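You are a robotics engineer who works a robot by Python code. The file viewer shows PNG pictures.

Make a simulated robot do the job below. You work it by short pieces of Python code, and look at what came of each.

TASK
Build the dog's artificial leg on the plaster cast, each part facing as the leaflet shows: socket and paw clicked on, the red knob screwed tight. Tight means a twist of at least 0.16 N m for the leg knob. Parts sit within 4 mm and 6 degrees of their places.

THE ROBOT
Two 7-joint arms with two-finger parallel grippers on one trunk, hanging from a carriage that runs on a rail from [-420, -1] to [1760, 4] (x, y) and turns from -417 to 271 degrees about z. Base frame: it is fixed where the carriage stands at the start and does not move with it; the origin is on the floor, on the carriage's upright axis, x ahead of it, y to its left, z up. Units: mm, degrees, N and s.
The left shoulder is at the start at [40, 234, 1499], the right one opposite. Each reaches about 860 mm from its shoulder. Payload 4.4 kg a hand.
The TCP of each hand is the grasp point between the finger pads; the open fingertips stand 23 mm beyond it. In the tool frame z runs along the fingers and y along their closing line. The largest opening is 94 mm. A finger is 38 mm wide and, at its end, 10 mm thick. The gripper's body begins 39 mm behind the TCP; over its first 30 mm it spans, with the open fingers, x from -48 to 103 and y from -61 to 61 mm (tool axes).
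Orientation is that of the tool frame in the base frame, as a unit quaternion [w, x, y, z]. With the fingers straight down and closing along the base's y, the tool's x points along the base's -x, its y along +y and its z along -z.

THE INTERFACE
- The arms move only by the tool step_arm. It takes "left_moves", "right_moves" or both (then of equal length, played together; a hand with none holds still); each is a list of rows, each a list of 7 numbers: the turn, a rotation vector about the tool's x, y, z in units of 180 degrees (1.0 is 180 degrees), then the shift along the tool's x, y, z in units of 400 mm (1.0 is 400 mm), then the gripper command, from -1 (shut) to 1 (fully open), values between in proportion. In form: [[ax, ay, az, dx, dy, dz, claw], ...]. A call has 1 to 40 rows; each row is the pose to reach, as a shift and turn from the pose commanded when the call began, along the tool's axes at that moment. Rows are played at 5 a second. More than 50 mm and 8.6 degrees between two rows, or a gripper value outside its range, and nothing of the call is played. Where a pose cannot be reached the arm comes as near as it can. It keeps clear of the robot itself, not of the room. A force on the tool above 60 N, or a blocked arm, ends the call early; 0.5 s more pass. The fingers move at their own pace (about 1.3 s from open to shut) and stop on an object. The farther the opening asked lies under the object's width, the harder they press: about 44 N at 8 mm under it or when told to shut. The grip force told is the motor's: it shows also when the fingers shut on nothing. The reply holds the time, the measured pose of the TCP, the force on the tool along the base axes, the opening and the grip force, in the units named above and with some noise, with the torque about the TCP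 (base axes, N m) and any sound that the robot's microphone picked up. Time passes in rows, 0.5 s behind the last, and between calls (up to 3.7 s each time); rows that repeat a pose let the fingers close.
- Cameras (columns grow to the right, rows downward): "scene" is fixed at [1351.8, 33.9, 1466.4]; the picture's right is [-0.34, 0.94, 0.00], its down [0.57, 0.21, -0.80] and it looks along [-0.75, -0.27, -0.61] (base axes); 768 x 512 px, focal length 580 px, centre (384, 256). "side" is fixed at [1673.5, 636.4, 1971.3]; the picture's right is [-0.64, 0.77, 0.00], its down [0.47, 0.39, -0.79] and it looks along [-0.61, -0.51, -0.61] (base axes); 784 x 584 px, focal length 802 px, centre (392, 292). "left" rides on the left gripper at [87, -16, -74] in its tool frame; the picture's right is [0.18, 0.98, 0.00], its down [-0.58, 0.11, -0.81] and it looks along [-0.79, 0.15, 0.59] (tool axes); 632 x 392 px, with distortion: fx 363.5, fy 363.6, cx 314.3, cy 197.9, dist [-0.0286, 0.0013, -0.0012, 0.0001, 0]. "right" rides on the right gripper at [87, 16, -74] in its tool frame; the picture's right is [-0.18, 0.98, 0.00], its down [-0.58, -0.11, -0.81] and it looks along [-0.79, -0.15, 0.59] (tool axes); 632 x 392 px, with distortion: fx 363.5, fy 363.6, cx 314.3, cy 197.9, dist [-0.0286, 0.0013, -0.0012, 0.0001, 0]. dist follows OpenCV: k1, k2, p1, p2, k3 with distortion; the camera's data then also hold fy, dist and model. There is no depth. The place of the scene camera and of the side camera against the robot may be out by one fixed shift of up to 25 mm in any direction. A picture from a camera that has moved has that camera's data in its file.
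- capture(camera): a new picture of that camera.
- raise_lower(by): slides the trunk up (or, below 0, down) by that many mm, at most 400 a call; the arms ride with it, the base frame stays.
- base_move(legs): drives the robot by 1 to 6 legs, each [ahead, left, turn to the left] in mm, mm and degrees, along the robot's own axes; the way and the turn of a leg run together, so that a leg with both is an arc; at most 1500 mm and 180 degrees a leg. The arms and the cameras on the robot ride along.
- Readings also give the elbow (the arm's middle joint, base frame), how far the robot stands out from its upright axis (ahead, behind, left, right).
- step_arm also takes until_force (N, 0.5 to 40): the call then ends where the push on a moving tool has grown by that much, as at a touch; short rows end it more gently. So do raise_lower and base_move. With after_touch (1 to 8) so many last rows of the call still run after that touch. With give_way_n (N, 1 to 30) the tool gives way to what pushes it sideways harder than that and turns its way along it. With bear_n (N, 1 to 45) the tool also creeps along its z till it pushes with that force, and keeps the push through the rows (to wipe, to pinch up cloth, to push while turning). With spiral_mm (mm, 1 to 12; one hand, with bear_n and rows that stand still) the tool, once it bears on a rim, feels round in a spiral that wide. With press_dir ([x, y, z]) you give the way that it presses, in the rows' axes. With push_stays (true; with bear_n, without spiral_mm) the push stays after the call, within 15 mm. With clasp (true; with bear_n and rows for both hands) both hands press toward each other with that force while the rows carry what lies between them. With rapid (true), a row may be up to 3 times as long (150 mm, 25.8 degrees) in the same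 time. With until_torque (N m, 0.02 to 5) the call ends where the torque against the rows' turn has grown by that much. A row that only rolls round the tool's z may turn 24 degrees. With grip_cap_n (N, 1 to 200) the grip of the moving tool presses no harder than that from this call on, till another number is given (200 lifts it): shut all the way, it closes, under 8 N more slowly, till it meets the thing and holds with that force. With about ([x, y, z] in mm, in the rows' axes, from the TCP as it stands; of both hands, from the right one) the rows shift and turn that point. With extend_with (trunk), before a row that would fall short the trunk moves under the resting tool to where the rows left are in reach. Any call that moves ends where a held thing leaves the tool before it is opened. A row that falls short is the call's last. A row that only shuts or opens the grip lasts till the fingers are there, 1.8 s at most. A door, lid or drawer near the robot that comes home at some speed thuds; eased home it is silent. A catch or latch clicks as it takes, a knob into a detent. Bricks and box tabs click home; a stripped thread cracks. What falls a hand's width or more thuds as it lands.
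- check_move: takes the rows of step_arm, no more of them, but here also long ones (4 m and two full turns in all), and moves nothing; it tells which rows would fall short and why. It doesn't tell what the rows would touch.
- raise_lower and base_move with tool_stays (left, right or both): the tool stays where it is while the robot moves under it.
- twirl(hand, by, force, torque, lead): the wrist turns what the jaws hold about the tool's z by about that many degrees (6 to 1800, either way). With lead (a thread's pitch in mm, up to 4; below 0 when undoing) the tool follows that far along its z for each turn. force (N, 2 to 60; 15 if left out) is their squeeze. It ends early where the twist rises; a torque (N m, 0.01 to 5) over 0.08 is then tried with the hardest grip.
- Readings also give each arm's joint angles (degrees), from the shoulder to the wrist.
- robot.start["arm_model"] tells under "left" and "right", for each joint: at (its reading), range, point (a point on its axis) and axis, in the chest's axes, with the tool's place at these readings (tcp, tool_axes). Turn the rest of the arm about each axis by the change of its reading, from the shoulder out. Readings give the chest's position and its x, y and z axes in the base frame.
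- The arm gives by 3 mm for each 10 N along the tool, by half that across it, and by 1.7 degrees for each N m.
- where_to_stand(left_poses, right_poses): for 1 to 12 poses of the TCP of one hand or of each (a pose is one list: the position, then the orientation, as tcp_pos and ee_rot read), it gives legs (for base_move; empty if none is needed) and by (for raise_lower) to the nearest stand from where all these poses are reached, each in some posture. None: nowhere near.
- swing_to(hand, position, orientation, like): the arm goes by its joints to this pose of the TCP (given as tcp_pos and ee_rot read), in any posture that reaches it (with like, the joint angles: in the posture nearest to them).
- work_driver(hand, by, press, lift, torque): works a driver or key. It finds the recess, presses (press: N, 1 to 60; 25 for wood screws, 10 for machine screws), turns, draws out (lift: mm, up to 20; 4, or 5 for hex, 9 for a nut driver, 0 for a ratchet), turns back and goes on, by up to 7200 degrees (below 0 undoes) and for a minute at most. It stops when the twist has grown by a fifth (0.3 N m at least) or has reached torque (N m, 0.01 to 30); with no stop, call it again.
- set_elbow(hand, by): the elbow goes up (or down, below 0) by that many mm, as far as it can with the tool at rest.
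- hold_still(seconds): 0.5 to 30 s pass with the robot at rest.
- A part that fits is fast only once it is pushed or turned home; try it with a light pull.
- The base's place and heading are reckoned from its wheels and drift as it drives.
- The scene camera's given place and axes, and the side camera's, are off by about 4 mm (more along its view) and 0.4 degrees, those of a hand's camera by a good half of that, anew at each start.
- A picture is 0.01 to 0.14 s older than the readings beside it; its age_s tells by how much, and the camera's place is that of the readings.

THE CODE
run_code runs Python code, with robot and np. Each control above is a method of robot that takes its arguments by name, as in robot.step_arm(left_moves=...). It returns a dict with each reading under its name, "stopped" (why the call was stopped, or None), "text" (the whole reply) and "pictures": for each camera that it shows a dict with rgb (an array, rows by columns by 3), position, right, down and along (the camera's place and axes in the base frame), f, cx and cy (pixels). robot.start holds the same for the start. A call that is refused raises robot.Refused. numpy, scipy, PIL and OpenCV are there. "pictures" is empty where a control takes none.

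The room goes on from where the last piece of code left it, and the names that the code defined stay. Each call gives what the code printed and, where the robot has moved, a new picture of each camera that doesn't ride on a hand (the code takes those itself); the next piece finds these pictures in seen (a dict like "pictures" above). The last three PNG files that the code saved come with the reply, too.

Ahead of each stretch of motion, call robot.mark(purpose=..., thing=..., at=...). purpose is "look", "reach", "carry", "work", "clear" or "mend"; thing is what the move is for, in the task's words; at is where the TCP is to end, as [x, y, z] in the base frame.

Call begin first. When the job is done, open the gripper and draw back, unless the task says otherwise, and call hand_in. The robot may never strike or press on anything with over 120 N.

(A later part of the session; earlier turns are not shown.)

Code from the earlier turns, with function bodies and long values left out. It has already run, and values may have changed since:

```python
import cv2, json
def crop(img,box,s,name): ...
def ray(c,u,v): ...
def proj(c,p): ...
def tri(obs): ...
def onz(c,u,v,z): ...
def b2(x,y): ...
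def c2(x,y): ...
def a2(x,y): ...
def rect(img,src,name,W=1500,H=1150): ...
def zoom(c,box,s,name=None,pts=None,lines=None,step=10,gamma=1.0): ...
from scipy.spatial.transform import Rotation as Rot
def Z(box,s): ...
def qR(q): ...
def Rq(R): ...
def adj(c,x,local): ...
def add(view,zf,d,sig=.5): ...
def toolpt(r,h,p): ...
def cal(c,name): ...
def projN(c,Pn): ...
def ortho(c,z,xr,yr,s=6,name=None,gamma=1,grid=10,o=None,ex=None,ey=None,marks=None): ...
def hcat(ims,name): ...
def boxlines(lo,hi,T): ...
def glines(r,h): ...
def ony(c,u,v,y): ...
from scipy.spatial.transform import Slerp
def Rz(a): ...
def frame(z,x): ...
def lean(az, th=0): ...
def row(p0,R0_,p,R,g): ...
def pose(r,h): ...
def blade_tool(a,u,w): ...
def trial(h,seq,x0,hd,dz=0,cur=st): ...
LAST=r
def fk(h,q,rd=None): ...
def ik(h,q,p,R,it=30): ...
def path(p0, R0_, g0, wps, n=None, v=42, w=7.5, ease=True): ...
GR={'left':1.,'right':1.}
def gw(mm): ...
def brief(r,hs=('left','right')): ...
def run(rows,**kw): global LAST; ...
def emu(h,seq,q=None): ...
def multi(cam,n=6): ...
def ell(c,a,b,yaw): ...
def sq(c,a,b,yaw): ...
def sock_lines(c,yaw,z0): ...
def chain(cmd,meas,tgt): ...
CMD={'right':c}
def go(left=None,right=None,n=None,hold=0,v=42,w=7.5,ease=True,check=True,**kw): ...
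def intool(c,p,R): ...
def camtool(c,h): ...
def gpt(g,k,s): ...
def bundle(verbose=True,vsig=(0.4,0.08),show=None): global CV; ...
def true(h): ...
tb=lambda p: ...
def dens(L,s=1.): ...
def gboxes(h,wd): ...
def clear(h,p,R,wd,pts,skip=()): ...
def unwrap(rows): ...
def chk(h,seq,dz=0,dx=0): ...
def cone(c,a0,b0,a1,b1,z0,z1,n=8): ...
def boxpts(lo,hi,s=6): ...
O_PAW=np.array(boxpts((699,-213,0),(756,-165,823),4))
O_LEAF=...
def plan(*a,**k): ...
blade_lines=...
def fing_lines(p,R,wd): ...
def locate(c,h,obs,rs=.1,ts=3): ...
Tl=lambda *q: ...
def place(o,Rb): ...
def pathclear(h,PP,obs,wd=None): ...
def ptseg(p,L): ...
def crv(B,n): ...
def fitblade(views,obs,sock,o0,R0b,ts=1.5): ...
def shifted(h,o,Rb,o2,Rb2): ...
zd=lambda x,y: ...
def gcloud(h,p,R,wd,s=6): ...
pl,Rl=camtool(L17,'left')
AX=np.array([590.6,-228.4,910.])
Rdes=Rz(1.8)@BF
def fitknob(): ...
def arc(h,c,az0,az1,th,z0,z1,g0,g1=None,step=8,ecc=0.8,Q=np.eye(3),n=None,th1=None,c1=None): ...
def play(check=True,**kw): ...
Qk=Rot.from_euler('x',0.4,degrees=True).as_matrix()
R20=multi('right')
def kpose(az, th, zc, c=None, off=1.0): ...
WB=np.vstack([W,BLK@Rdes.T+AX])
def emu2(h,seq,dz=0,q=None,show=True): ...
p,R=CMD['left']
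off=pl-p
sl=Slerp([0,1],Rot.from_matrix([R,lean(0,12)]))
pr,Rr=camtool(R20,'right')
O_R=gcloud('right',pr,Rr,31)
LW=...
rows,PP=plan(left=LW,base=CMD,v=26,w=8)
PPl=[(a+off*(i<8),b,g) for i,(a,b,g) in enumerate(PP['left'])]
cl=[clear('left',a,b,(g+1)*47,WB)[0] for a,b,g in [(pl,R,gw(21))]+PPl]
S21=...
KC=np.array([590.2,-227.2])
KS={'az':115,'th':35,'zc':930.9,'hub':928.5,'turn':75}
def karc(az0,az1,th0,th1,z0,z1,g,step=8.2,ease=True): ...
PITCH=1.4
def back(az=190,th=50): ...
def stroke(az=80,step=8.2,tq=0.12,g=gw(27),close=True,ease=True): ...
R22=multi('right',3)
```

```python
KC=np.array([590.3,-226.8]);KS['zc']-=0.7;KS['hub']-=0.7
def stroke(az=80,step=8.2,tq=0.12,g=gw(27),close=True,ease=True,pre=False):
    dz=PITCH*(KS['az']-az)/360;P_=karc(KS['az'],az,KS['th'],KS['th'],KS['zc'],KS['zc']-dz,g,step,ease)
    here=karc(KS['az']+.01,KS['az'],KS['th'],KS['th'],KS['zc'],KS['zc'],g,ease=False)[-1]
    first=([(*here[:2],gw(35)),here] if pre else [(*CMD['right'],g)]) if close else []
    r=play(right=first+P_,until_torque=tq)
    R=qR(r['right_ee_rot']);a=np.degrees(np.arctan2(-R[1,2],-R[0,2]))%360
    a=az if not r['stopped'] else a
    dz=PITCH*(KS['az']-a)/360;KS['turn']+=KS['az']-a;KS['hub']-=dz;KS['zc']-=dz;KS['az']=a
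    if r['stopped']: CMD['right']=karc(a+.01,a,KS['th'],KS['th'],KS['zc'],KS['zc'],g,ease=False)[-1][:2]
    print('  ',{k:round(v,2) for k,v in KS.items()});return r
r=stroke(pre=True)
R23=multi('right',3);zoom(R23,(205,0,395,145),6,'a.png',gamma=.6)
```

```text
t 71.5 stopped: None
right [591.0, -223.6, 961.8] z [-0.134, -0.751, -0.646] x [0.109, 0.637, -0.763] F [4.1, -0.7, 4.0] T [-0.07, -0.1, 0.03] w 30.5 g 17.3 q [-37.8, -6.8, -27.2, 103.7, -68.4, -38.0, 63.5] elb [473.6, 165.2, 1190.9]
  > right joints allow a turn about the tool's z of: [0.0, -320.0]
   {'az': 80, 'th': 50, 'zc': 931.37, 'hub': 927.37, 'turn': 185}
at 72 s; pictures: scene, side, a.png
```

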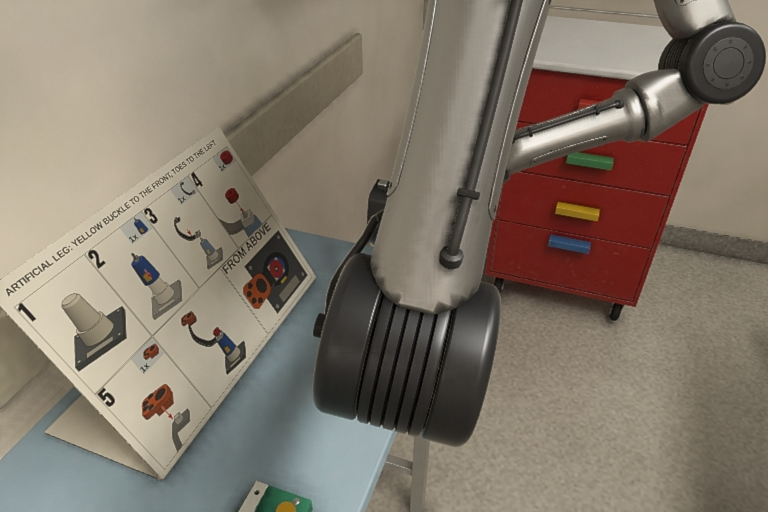

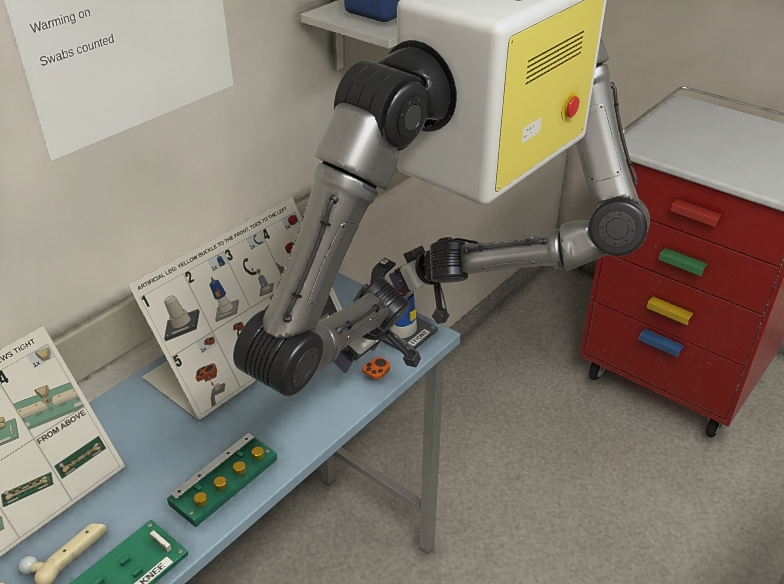

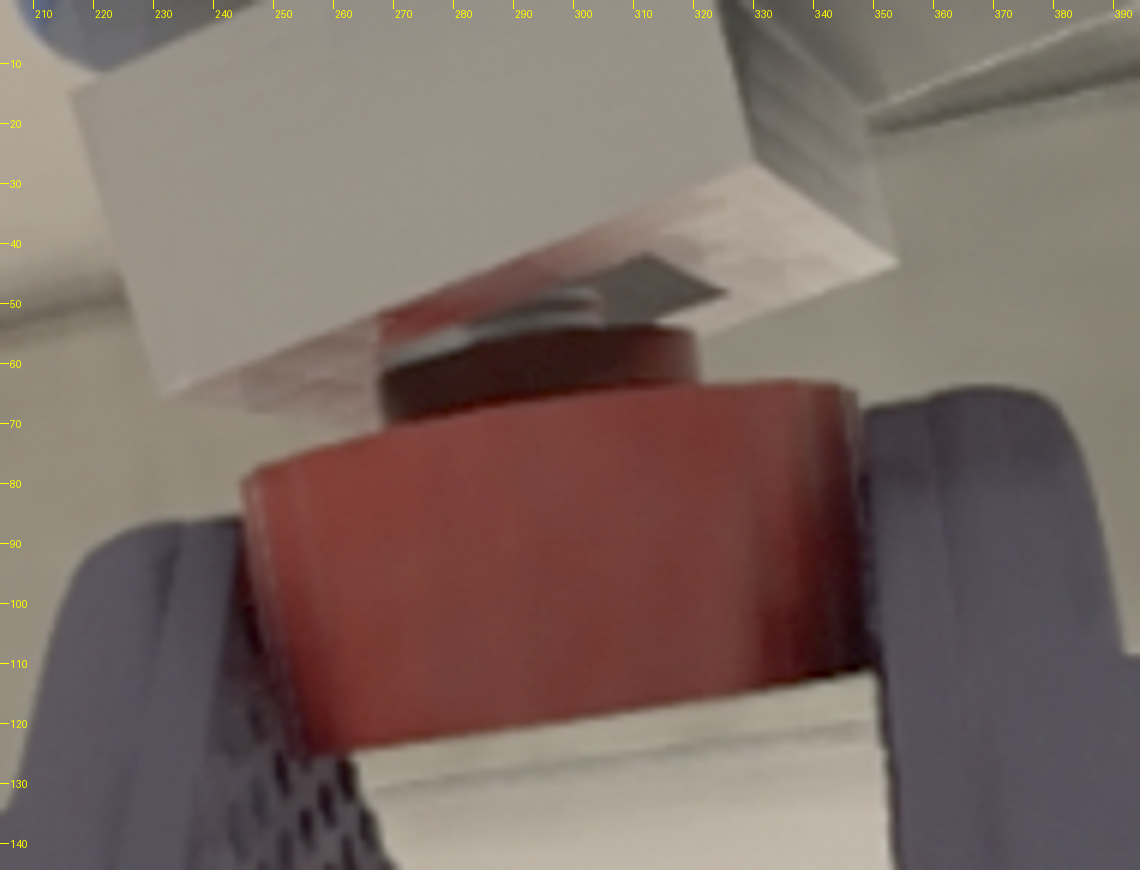

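```python
def tiltT(phi):
    Q=Rot.from_euler('z',-phi,degrees=True).as_matrix();pv=np.array([21.,0,0])
    return lambda q:AX+Rdes@(pv+Q@(np.array(q,float)-pv))
def blob(c,uv,rad=5):
    g=c['rgb'].astype(float).mean(2);x,y=int(round(uv[0])),int(round(uv[1]));return g[y-rad:y+rad+1,x-rad:x+rad+1]
TPL=cv2.resize(S21['rgb'],None,fx=8,fy=8,interpolation=cv2.INTER_CUBIC)[179*8:192*8,374*8:387*8]
def pegshift():
    s=multi('scene',4);im=cv2.resize(s['rgb'][160:200,365:400],None,fx=8,fy=8,interpolation=cv2.INTER_CUBIC)
    m=cv2.matchTemplate(im,TPL,cv2.TM_CCOEFF_NORMED);_,v,_,l=cv2.minMaxLoc(m)
    return round(l[0]/8+365-374,2),round(l[1]/8+160-179,2),round(v,2)
cs=cal(S21,'scene')
for ph in(0,4,8,9,10): print(ph,proj(cs,tiltT(ph)((52,133,0))))
print('peg then',Z((360,160),12)(258,280),'shift now',pegshift())
for i in range(3):
    r=back()
    if r is None or r['stopped']: break
    r=stroke(az=82)
    print('PEG',pegshift())
    if r is None or r['stopped']: break
R24=multi('right',3);zoom(R24,(205,0,395,145),6,'a.png',gamma=.6)
```

```text
0 [386.5 172. ]
4 [384.5 176.4]
8 [382.6 181.3]
9 [382.1 182.6]
10 [381.6 183.9]
peg then (381.0, 182.83333333333334) shift now (0.88, -0.88, 0.96)
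t 76.2 stopped: None
right [585.0, -230.1, 960.5] z [0.752, 0.132, -0.646] x [-0.637, -0.106, -0.763] F [-0.5, -0.8, -0.1] T [-0.03, 0.01, 0.0] w 40.7 g 0.0 q [51.6, 34.3, -125.8, 102.5, 29.9, -2.4, 3.8] elb [222.1, -275.8, 1286.2]
  > right joints allow a turn about the tool's z of: [240.0, -290.0]
t 80.2 stopped: None
right [590.6, -221.5, 960.4] z [-0.107, -0.753, -0.649] x [0.086, 0.643, -0.761] F [3.1, 0.3, 0.3] T [-0.06, -0.1, 0.08] w 30.4 g 17.8 q [-38.2, -6.9, -26.4, 104.2, -66.5, -36.0, 60.4] elb [472.7, 170.6, 1191.6]
  > right joints allow a turn about the tool's z of: [0.0, -320.0]
   {'az': 82, 'th': 50, 'zc': 930.95, 'hub': 926.95, 'turn': 293}
PEG (1.62, -1.62, 0.95)
t 84.2 stopped: None
right [583.0, -229.6, 960.1] z [0.751, 0.134, -0.646] x [-0.637, -0.109, -0.763] F [0.4, -0.3, -0.8] T [-0.01, 0.03, -0.01] w 40.9 g 0.0 q [51.5, 34.4, -125.8, 102.6, 31.1, -2.4, 2.2] elb [222.1, -274.9, 1287.2]
  > right joints allow a turn about the tool's z of: [240.0, -290.0]
t 88.6 stopped: None
right [591.7, -221.2, 961.5] z [-0.107, -0.753, -0.649] x [0.086, 0.643, -0.761] F [1.6, 2.1, -0.6] T [0.0, -0.02, 0.04] w 30.9 g 18.8 q [-36.9, -4.5, -28.8, 104.0, -66.0, -38.7, 62.5] elb [458.7, 164.8, 1188.0]
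  > right joints allow a turn about the tool's z of: [10.0, -320.0]
   {'az': 82, 'th': 50, 'zc': 930.53, 'hub': 926.53, 'turn': 401}
PEG (2.12, -2.12, 0.95)
t 92.7 stopped: None
right [583.1, -229.7, 960.1] z [0.753, 0.134, -0.644] x [-0.635, -0.105, -0.765] F [-0.6, -0.4, 0.6] T [0.01, 0.01, -0.05] w 41.1 g 0.1 q [51.4, 34.3, -125.8, 102.3, 28.5, -2.1, 5.0] elb [220.2, -277.6, 1287.5]
  > right joints allow a turn about the tool's z of: [240.0, -290.0]
t 96.7 stopped: None
right [590.6, -221.3, 960.0] z [-0.108, -0.753, -0.649] x [0.089, 0.643, -0.761] F [1.7, 2.8, -0.2] T [-0.1, 0.03, 0.05] w 30.3 g 17.0 q [-38.6, -7.8, -25.6, 103.9, -66.8, -35.0, 60.1] elb [478.8, 170.2, 1194.2]
  > right joints allow a turn about the tool's z of: [0.0, -320.0]
   {'az': 82, 'th': 50, 'zc': 930.11, 'hub': 926.11, 'turn': 509}
PEG (2.75, -3.0, 0.96)
at 97 s; pictures: scene, side, a.png
```

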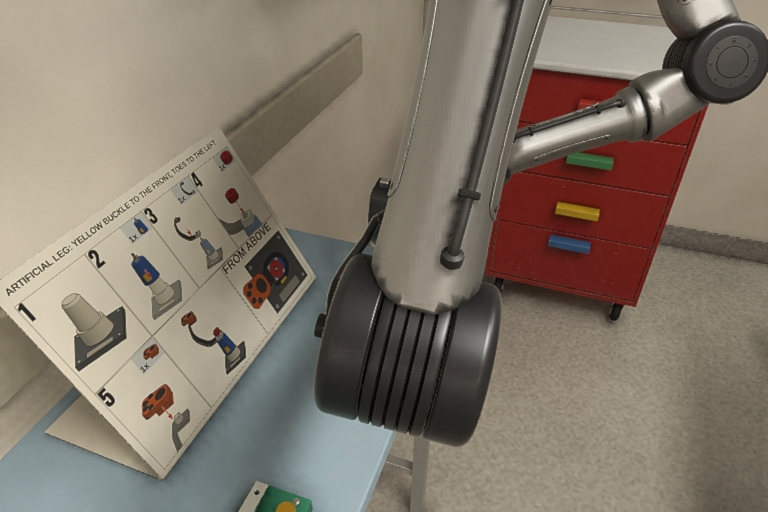

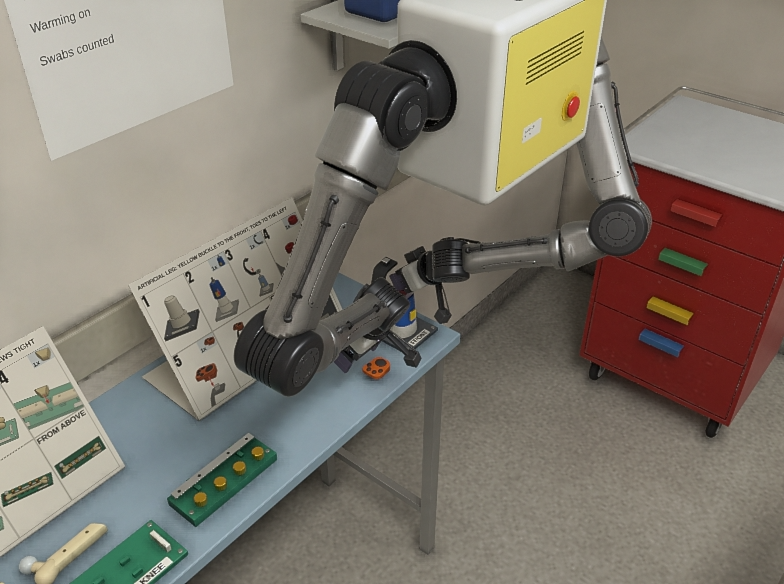

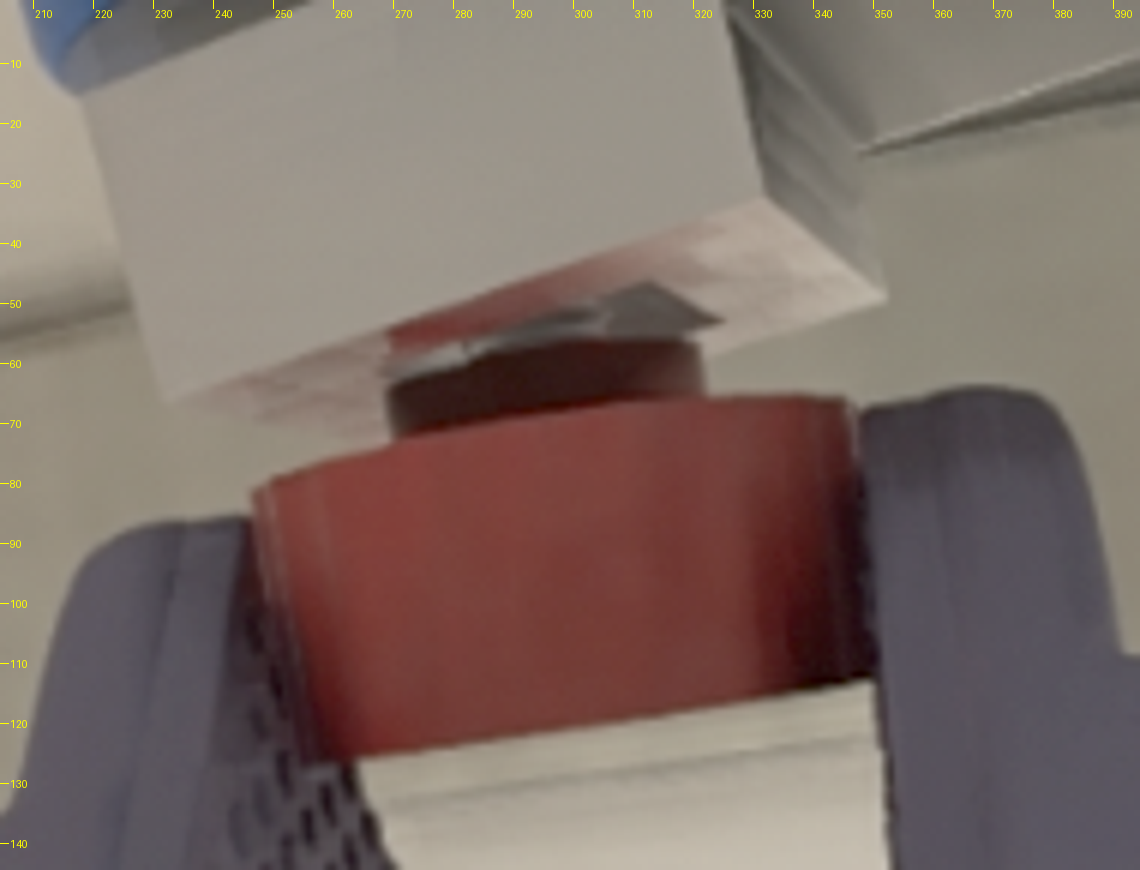

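```python
PITCH=1.15;KS['hub']+=0.4;KC=np.array([590.5,-226.6])
for i in range(6):
    r=back()
    if r is None or r['stopped']: break
    r=stroke(az=82)
    ps=pegshift();print('PEG',ps)
    if r is None or r['stopped'] or ps[1]<-8.5: break
R25=multi('right',3);zoom(R25,(205,0,395,145),6,'a.png',gamma=.6)
```

```text
t 101.0 stopped: None
right [582.3, -230.4, 959.7] z [0.751, 0.136, -0.646] x [-0.637, -0.108, -0.763] F [-0.3, 0.2, 0.5] T [-0.02, -0.01, 0.0] w 41.3 g 0.1 q [51.6, 34.3, -125.9, 102.5, 31.2, -2.2, 2.2] elb [221.7, -278.8, 1288.0]
  > right joints allow a turn about the tool's z of: [240.0, -290.0]
t 105.4 stopped: None
right [591.9, -222.0, 959.2] z [-0.104, -0.755, -0.648] x [0.084, 0.642, -0.762] F [0.9, -1.0, -0.1] T [0.02, -0.08, -0.03] w 31.1 g 21.1 q [-37.2, -5.1, -28.3, 103.9, -66.5, -38.0, 62.3] elb [460.9, 165.2, 1189.4]
  > right joints allow a turn about the tool's z of: [10.0, -320.0]
   {'az': 82, 'th': 50, 'zc': 930.17, 'hub': 926.17, 'turn': 617}
PEG (2.5, -3.75, 0.92)
t 109.4 stopped: None
right [583.5, -229.8, 960.6] z [0.751, 0.137, -0.646] x [-0.637, -0.106, -0.763] F [0.1, 0.1, -0.3] T [0.01, 0.0, -0.02] w 40.9 g 0.1 q [51.6, 34.0, -126.1, 102.2, 27.9, -2.2, 5.7] elb [223.7, -278.4, 1283.2]
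  > right joints allow a turn about the tool's z of: [240.0, -290.0]
t 113.9 stopped: None
right [591.9, -221.5, 958.7] z [-0.108, -0.753, -0.649] x [0.082, 0.643, -0.761] F [0.6, 0.2, -0.5] T [0.01, 0.0, -0.01] w 30.3 g 17.0 q [-38.4, -7.5, -26.0, 103.9, -67.0, -35.4, 60.2] elb [476.6, 169.7, 1193.8]
  > right joints allow a turn about the tool's z of: [0.0, -320.0]
   {'az': 82, 'th': 50, 'zc': 929.82, 'hub': 925.82, 'turn': 725}
PEG (2.5, -4.5, 0.92)
t 118.8 stopped: None
right [585.2, -228.6, 960.4] z [0.753, 0.131, -0.645] x [-0.636, -0.106, -0.764] F [-0.4, -1.7, -0.2] T [0.0, 0.0, -0.05] w 40.7 g 0.0 q [50.9, 34.3, -125.1, 102.6, 31.4, -2.9, 1.7] elb [220.7, -277.3, 1282.8]
  > right joints allow a turn about the tool's z of: [240.0, -290.0]
t 123.2 stopped: None
right [591.1, -224.0, 960.1] z [-0.109, -0.759, -0.642] x [0.084, 0.636, -0.767] F [-1.8, -3.3, -0.6] T [-0.14, -0.09, 0.03] w 30.8 g 17.7 q [-37.3, -5.6, -27.7, 103.6, -67.2, -37.3, 62.5] elb [465.6, 166.8, 1187.6]
  > right joints allow a turn about the tool's z of: [10.0, -320.0]
   {'az': 82, 'th': 50, 'zc': 929.48, 'hub': 925.48, 'turn': 833}
PEG (2.12, -5.25, 0.9)
t 127.3 stopped: None
right [583.4, -227.9, 960.2] z [0.751, 0.135, -0.646] x [-0.637, -0.107, -0.763] F [-0.6, -0.3, -0.3] T [-0.01, -0.02, -0.02] w 41.1 g 0.1 q [51.5, 34.1, -125.9, 102.3, 29.0, -2.4, 4.6] elb [222.8, -279.8, 1285.0]
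  > right joints allow a turn about the tool's z of: [240.0, -290.0]
t 131.7 stopped: None
right [591.4, -222.9, 959.6] z [-0.107, -0.757, -0.644] x [0.087, 0.639, -0.765] F [1.6, -0.5, 2.5] T [0.0, -0.05, 0.01] w 30.9 g 21.6 q [-37.0, -4.7, -28.6, 103.9, -66.6, -38.3, 63.0] elb [457.9, 164.7, 1187.2]
  > right joints allow a turn about the tool's z of: [10.0, -320.0]
   {'az': 82, 'th': 50, 'zc': 929.13, 'hub': 925.13, 'turn': 941}
PEG (2.75, -6.25, 0.85)
t 135.8 stopped: None
right [584.5, -228.7, 957.6] z [0.749, 0.131, -0.65] x [-0.64, -0.108, -0.76] F [-0.5, -0.2, -0.7] T [-0.01, 0.02, 0.01] w 41.1 g 0.2 q [51.1, 34.2, -125.5, 102.4, 28.2, -2.8, 4.9] elb [223.0, -281.7, 1284.8]
  > right joints allow a turn about the tool's z of: [240.0, -290.0]
t 139.8 stopped: None
right [591.6, -223.2, 959.3] z [-0.112, -0.755, -0.646] x [0.085, 0.641, -0.763] F [2.3, 1.1, 3.5] T [0.02, 0.01, 0.06] w 30.4 g 17.3 q [-38.4, -7.7, -25.7, 103.7, -67.1, -35.1, 60.2] elb [477.1, 167.8, 1193.5]
  > right joints allow a turn about the tool's z of: [0.0, -320.0]
   {'az': 82, 'th': 50, 'zc': 928.79, 'hub': 924.79, 'turn': 1049}
PEG (3.0, -7.25, 0.84)
t 143.9 stopped: None
right [585.0, -230.2, 959.2] z [0.75, 0.136, -0.647] x [-0.639, -0.104, -0.762] F [1.0, 0.9, 0.8] T [-0.01, 0.0, 0.0] w 41.7 g 0.0 q [51.5, 34.1, -126.0, 102.1, 30.9, -2.1, 2.9] elb [223.8, -277.9, 1285.3]
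  > right joints allow a turn about the tool's z of: [240.0, -290.0]
t 148.2 stopped: None
right [591.0, -221.1, 959.5] z [-0.109, -0.757, -0.644] x [0.085, 0.638, -0.765] F [1.6, 0.0, 0.7] T [-0.02, -0.01, 0.07] w 30.9 g 20.9 q [-36.8, -4.5, -28.8, 103.7, -66.9, -38.7, 63.3] elb [460.0, 163.6, 1184.3]
  > right joints allow a turn about the tool's z of: [10.0, -320.0]
   {'az': 82, 'th': 50, 'zc': 928.44, 'hub': 924.44, 'turn': 1157}
PEG (3.12, -7.88, 0.85)
at 148 s; pictures: scene, side, a.png
```

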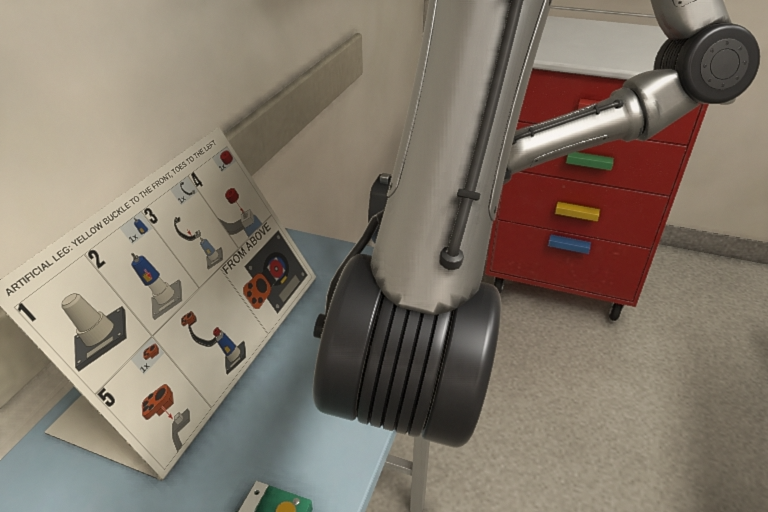

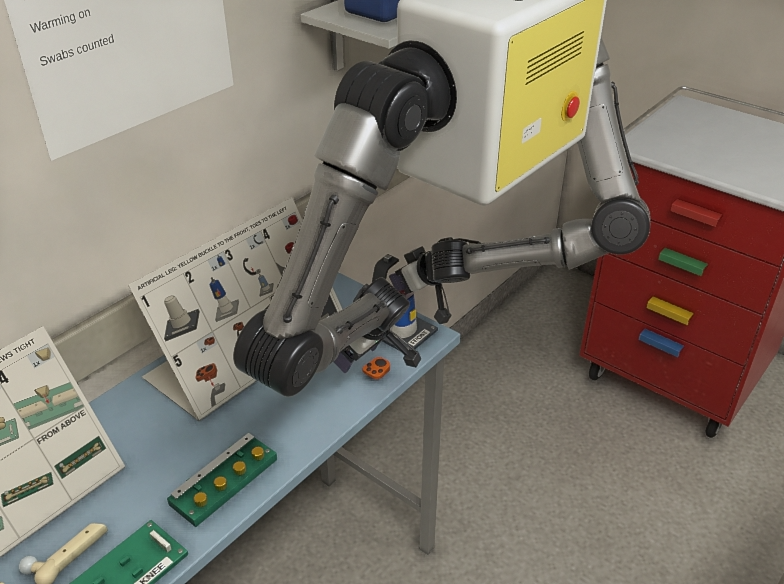

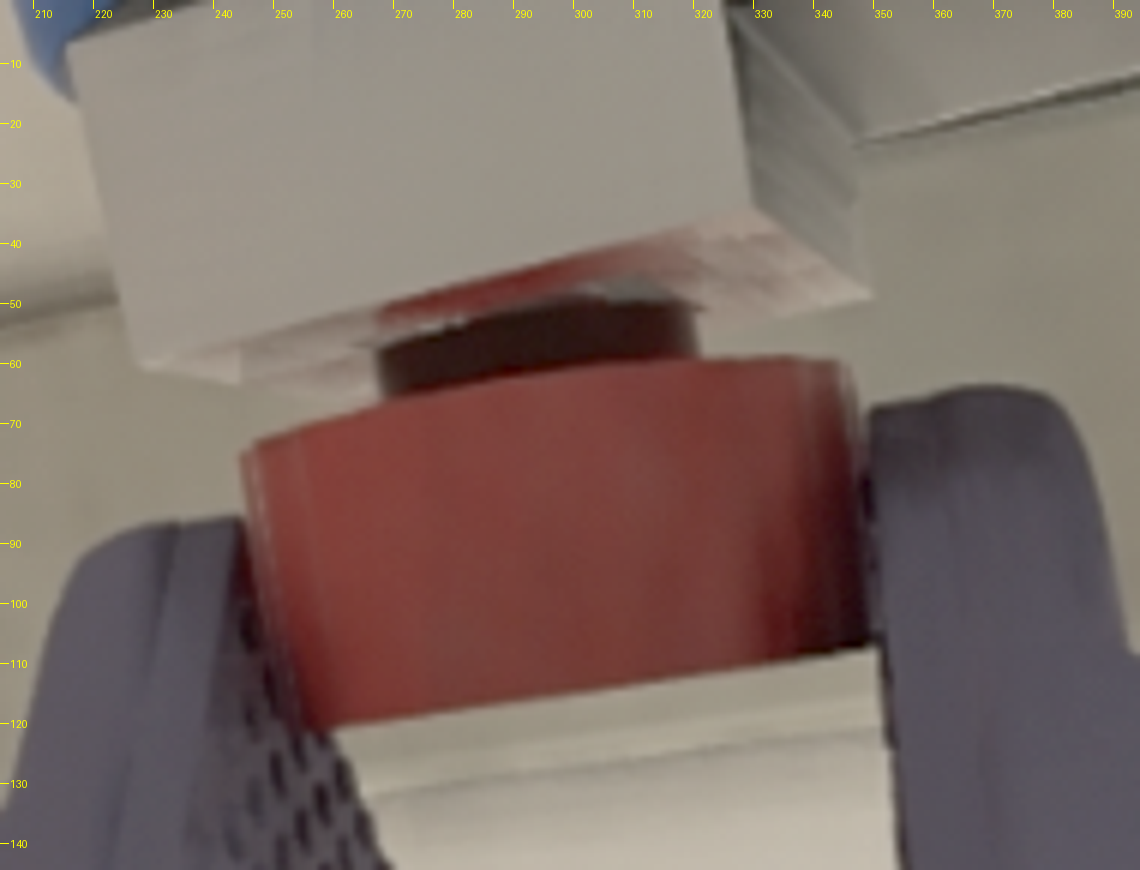

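```python
KS['hub']-=0.4
for stp in(8.2,4.5):
    r=back()
    if r is None or r['stopped']: break
    r=stroke(az=84,step=stp,tq=0.11)
    ps=pegshift();print('PEG',ps)
    if r is None or r['stopped']: break
R26=multi('right',3);zoom(R26,(205,0,395,145),6,'a.png',gamma=.6)
```

```text
t 152.3 stopped: None
right [582.4, -229.5, 956.9] z [0.75, 0.138, -0.647] x [-0.638, -0.108, -0.762] F [0.1, 0.8, 0.1] T [-0.04, -0.03, 0.0] w 41.1 g 0.0 q [51.6, 33.9, -126.2, 102.0, 27.8, -2.0, 5.9] elb [223.5, -278.1, 1284.2]
  > right joints allow a turn about the tool's z of: [240.0, -290.0]
t 157.2 stopped: None
right [590.4, -222.0, 957.5] z [-0.082, -0.757, -0.648] x [0.062, 0.645, -0.761] F [-1.5, 0.3, 0.1] T [-0.01, 0.01, -0.03] w 30.5 g 17.3 q [-38.8, -8.0, -24.7, 103.8, -65.3, -32.7, 57.2] elb [478.9, 170.3, 1194.8]
  > right joints allow a turn about the tool's z of: [0.0, -320.0]
   {'az': 84, 'th': 50, 'zc': 927.7, 'hub': 923.7, 'turn': 1263}
PEG (3.25, -8.62, 0.85)
t 161.3 stopped: None
right [582.8, -230.2, 959.3] z [0.754, 0.135, -0.643] x [-0.634, -0.106, -0.766] F [-0.5, 0.3, -0.4] T [-0.02, 0.01, -0.02] w 40.0 g 0.2 q [51.2, 34.2, -125.7, 102.0, 31.5, -1.9, 1.7] elb [223.1, -280.4, 1284.5]
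  > right joints allow a turn about the tool's z of: [240.0, -290.0]
t 167.7 stopped: None
right [592.8, -221.2, 958.7] z [-0.084, -0.757, -0.648] x [0.061, 0.645, -0.761] F [0.1, 2.7, 0.3] T [-0.02, -0.07, 0.05] w 31.1 g 19.9 q [-37.5, -5.1, -27.5, 103.9, -65.2, -36.1, 59.8] elb [460.7, 168.4, 1190.6]
  > right joints allow a turn about the tool's z of: [10.0, -320.0]
   {'az': 84, 'th': 50, 'zc': 927.36, 'hub': 923.36, 'turn': 1369}
PEG (3.62, -9.5, 0.84)
at 168 s; pictures: scene, side, a.png
```

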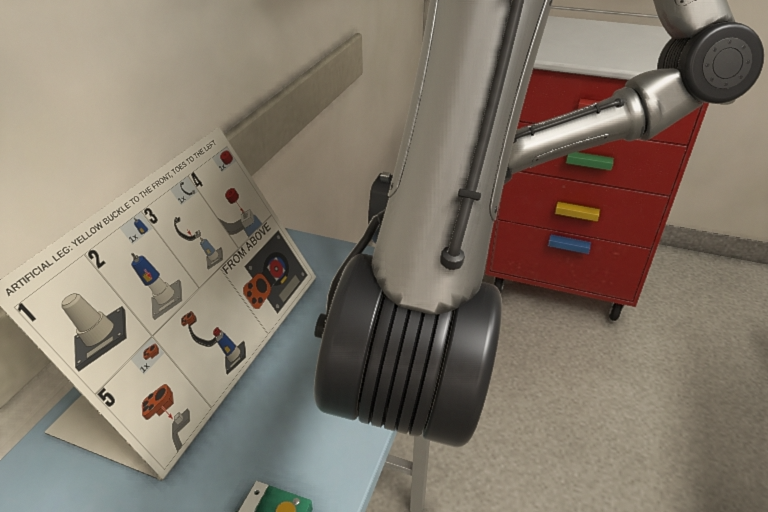

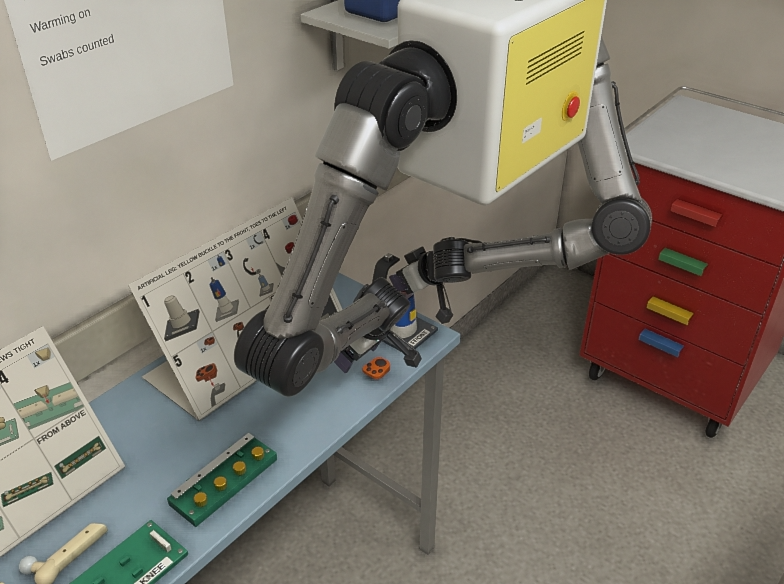

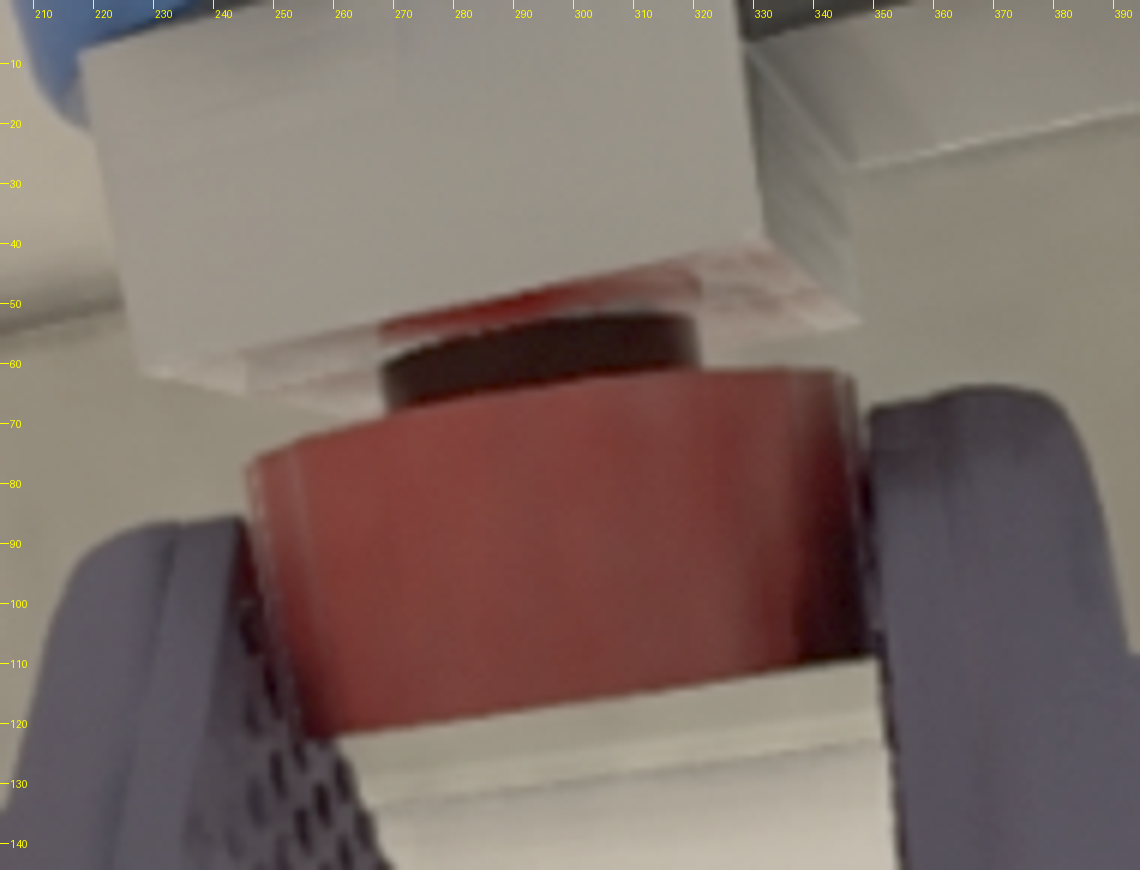

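```python
r=back()
r=stroke(az=84,step=3.5,tq=0.11)
print('PEG',pegshift())
R27=multi('right',3);zoom(R27,(205,0,395,145),6,'a.png',gamma=.6)
```

```text
t 172.4 stopped: None
right [583.8, -229.3, 956.4] z [0.75, 0.137, -0.647] x [-0.638, -0.11, -0.762] F [0.7, 0.0, -0.7] T [-0.02, 0.04, 0.0] w 41.0 g 0.1 q [51.3, 33.9, -126.0, 101.8, 29.3, -2.1, 4.1] elb [226.0, -276.6, 1284.8]
  > right joints allow a turn about the tool's z of: [240.0, -290.0]
t 177.4 stopped: stopped in row 19 (right hand): the torque grew by the amount asked; the commanded pose is now the measured one
right [586.2, -224.4, 956.8] z [0.536, -0.537, -0.651] x [-0.461, 0.461, -0.759] F [0.2, 0.9, 0.4] T [0.03, -0.01, -0.08] w 30.5 g 17.1 q [-12.3, 32.6, -56.8, 109.2, -17.7, -29.0, 31.4] elb [234.3, 18.8, 1176.6]
  > right joints allow a turn about the tool's z of: [180.0, -280.0]
  > stopped in row 19 (right hand): the torque grew by the amount asked; the commanded pose is now the measured one
   {'az': np.float64(134.98), 'th': 50, 'zc': np.float64(927.19), 'hub': np.float64(923.19), 'turn': np.float64(1424.02)}
PEG (3.88, -9.88, 0.87)
at 177 s; pictures: scene, side, a.png
```

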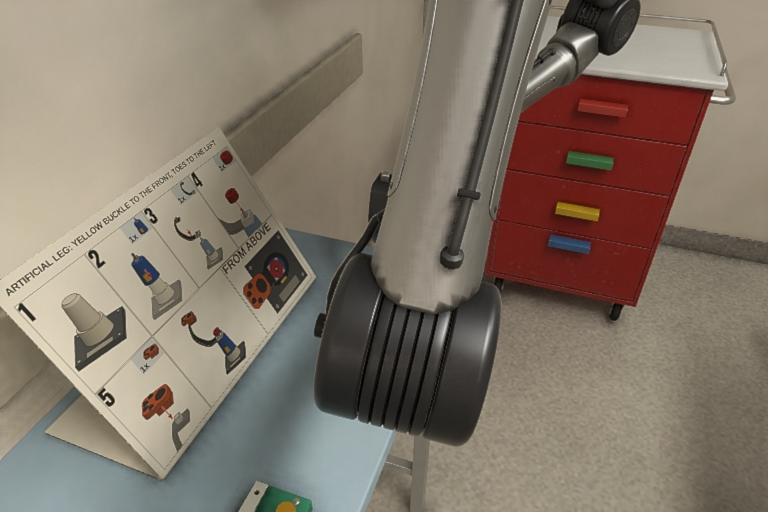

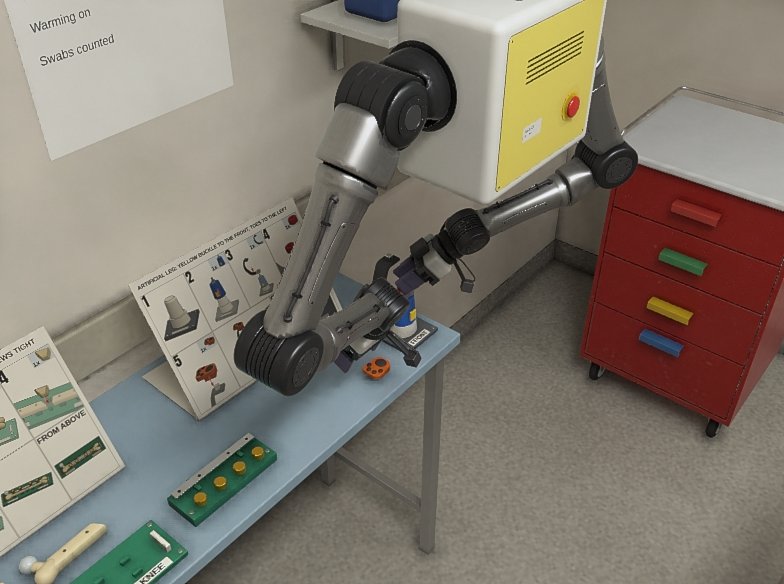

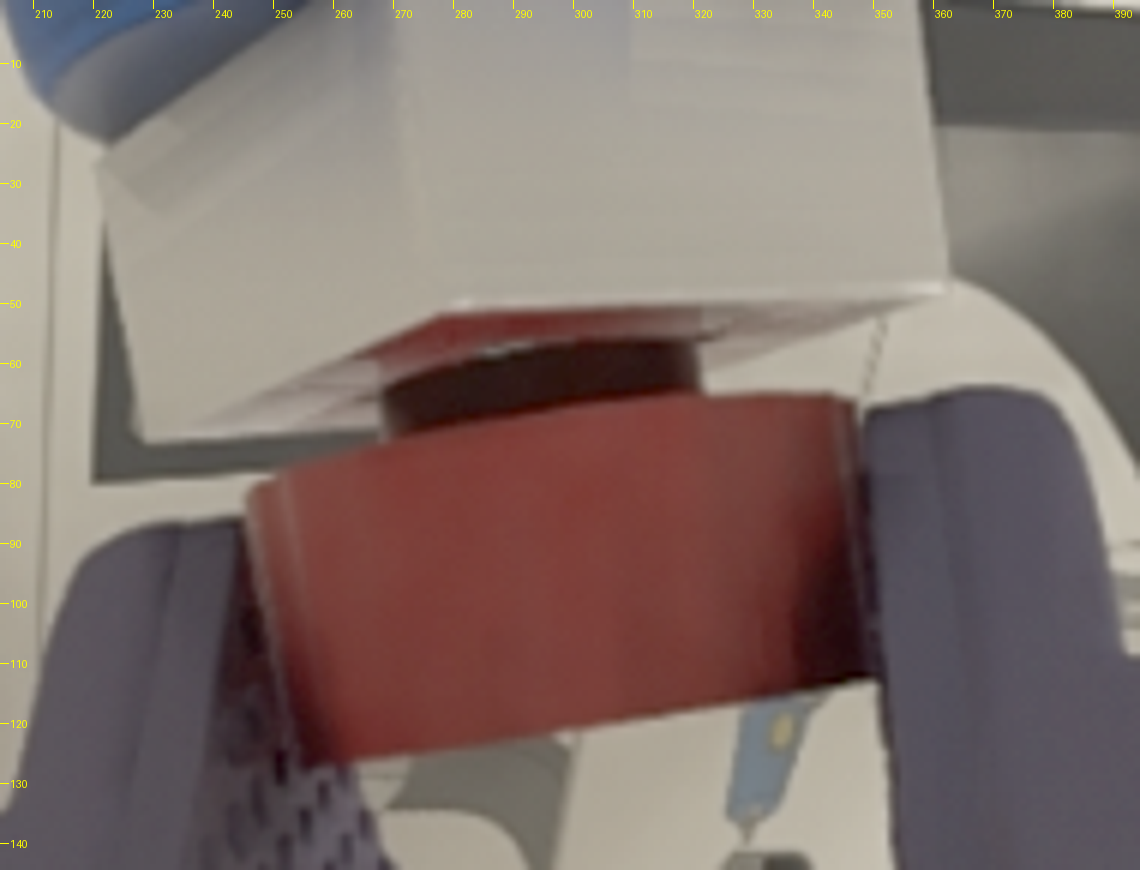

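```python
CMD['right']=pose(LAST,'right')
p,R=CMD['right'];a=np.radians(KS['az']);KA_=p+R@np.array([19,0,23.])-np.array([np.cos(a),np.sin(a),0])
def twist(deg,n,tq):
    p,R=CMD['right'];P_=[(KA_+Rz(-deg*t)@(p-KA_),Rz(-deg*t)@R,gw(27)) for t in np.linspace(0,1,n+1)[1:]]
    r=play(right=P_,until_torque=tq,check=False)
    if r['stopped']: CMD['right']=pose(r,'right')
    pp,RR=pose(r,'right');T=np.array(r['right_torque'])+np.cross((pp-KA_)/1000,r['right_force'])
    print('   az',round(np.degrees(np.arctan2(-RR[1,2],-RR[0,2]))%360,1),'twist about stud',round(T[2],3));return r,T[2]
r,T=twist(4,4,0.35)
```

```text
t 178.8 stopped: None
right [586.4, -224.0, 956.8] z [0.504, -0.57, -0.649] x [-0.43, 0.486, -0.761] F [-0.7, -1.0, 0.8] T [-0.03, -0.02, 0.15] w 30.5 g 17.4 q [-15.4, 30.4, -53.7, 109.2, -20.8, -29.8, 33.0] elb [245.2, 34.7, 1175.2]
  > right joints allow a turn about the tool's z of: [170.0, -290.0]
   az 131.5 twist about stud 0.157
at 179 s; pictures: scene, side
```

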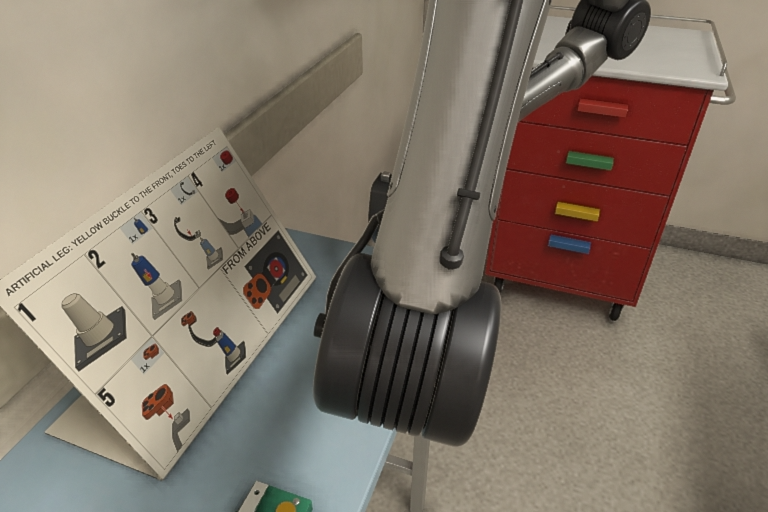

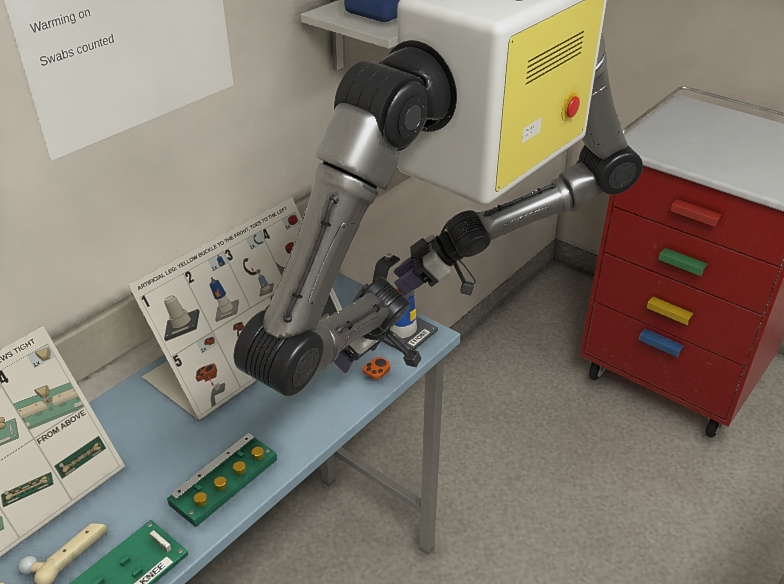

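```python
r,T=twist(6,5,0.14)
```

```text
t 179.9 stopped: None
right [586.9, -222.8, 956.9] z [0.444, -0.615, -0.651] x [-0.381, 0.528, -0.759] F [-1.0, -1.2, -0.3] T [0.03, -0.03, 0.2] w 30.4 g 16.2 q [-19.5, 26.9, -49.5, 109.1, -25.5, -31.2, 35.4] elb [264.1, 58.4, 1168.0]
  > right joints allow a turn about the tool's z of: [160.0, -290.0]
   az 125.8 twist about stud 0.21
at 180 s; pictures: scene, side
```

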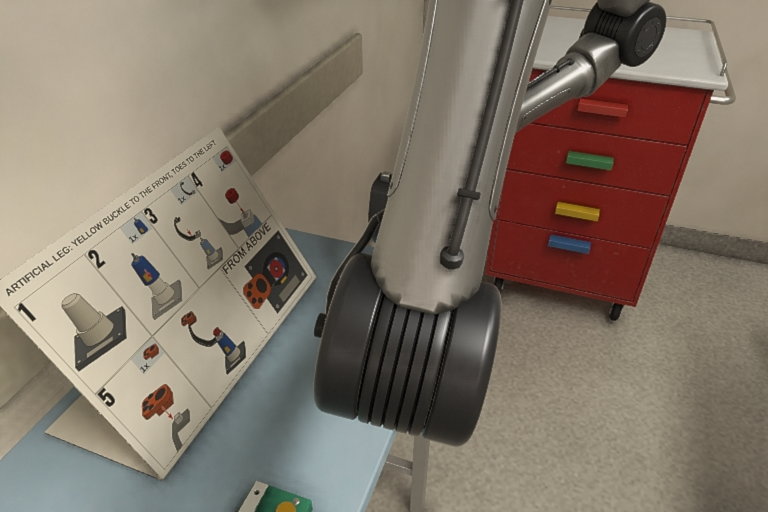

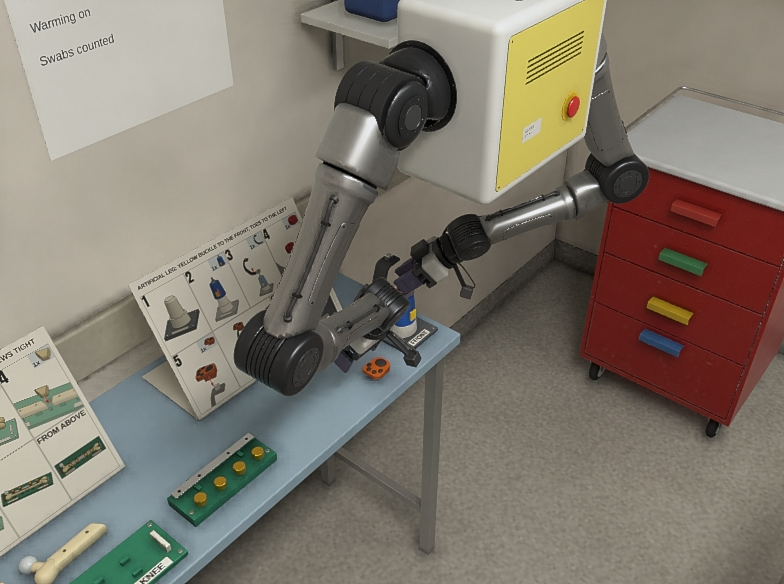

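```python
r,T=twist(5,4,0.12)
R28=multi('right',3);zoom(R28,(205,0,395,145),6,'a.png',gamma=.6);print('PEG',pegshift())
```

```text
t 181.2 stopped: None
right [587.3, -222.8, 956.0] z [0.382, -0.658, -0.649] x [-0.326, 0.561, -0.761] F [1.6, 0.5, 0.3] T [-0.03, 0.03, 0.02] w 30.4 g 15.5 q [-23.3, 23.0, -45.4, 108.8, -30.5, -32.1, 37.9] elb [288.4, 83.2, 1170.6]
  > right joints allow a turn about the tool's z of: [150.0, -290.0]
   az 120.1 twist about stud 0.009
PEG (3.88, -10.0, 0.86)
at 181 s; pictures: scene, side, a.png
```

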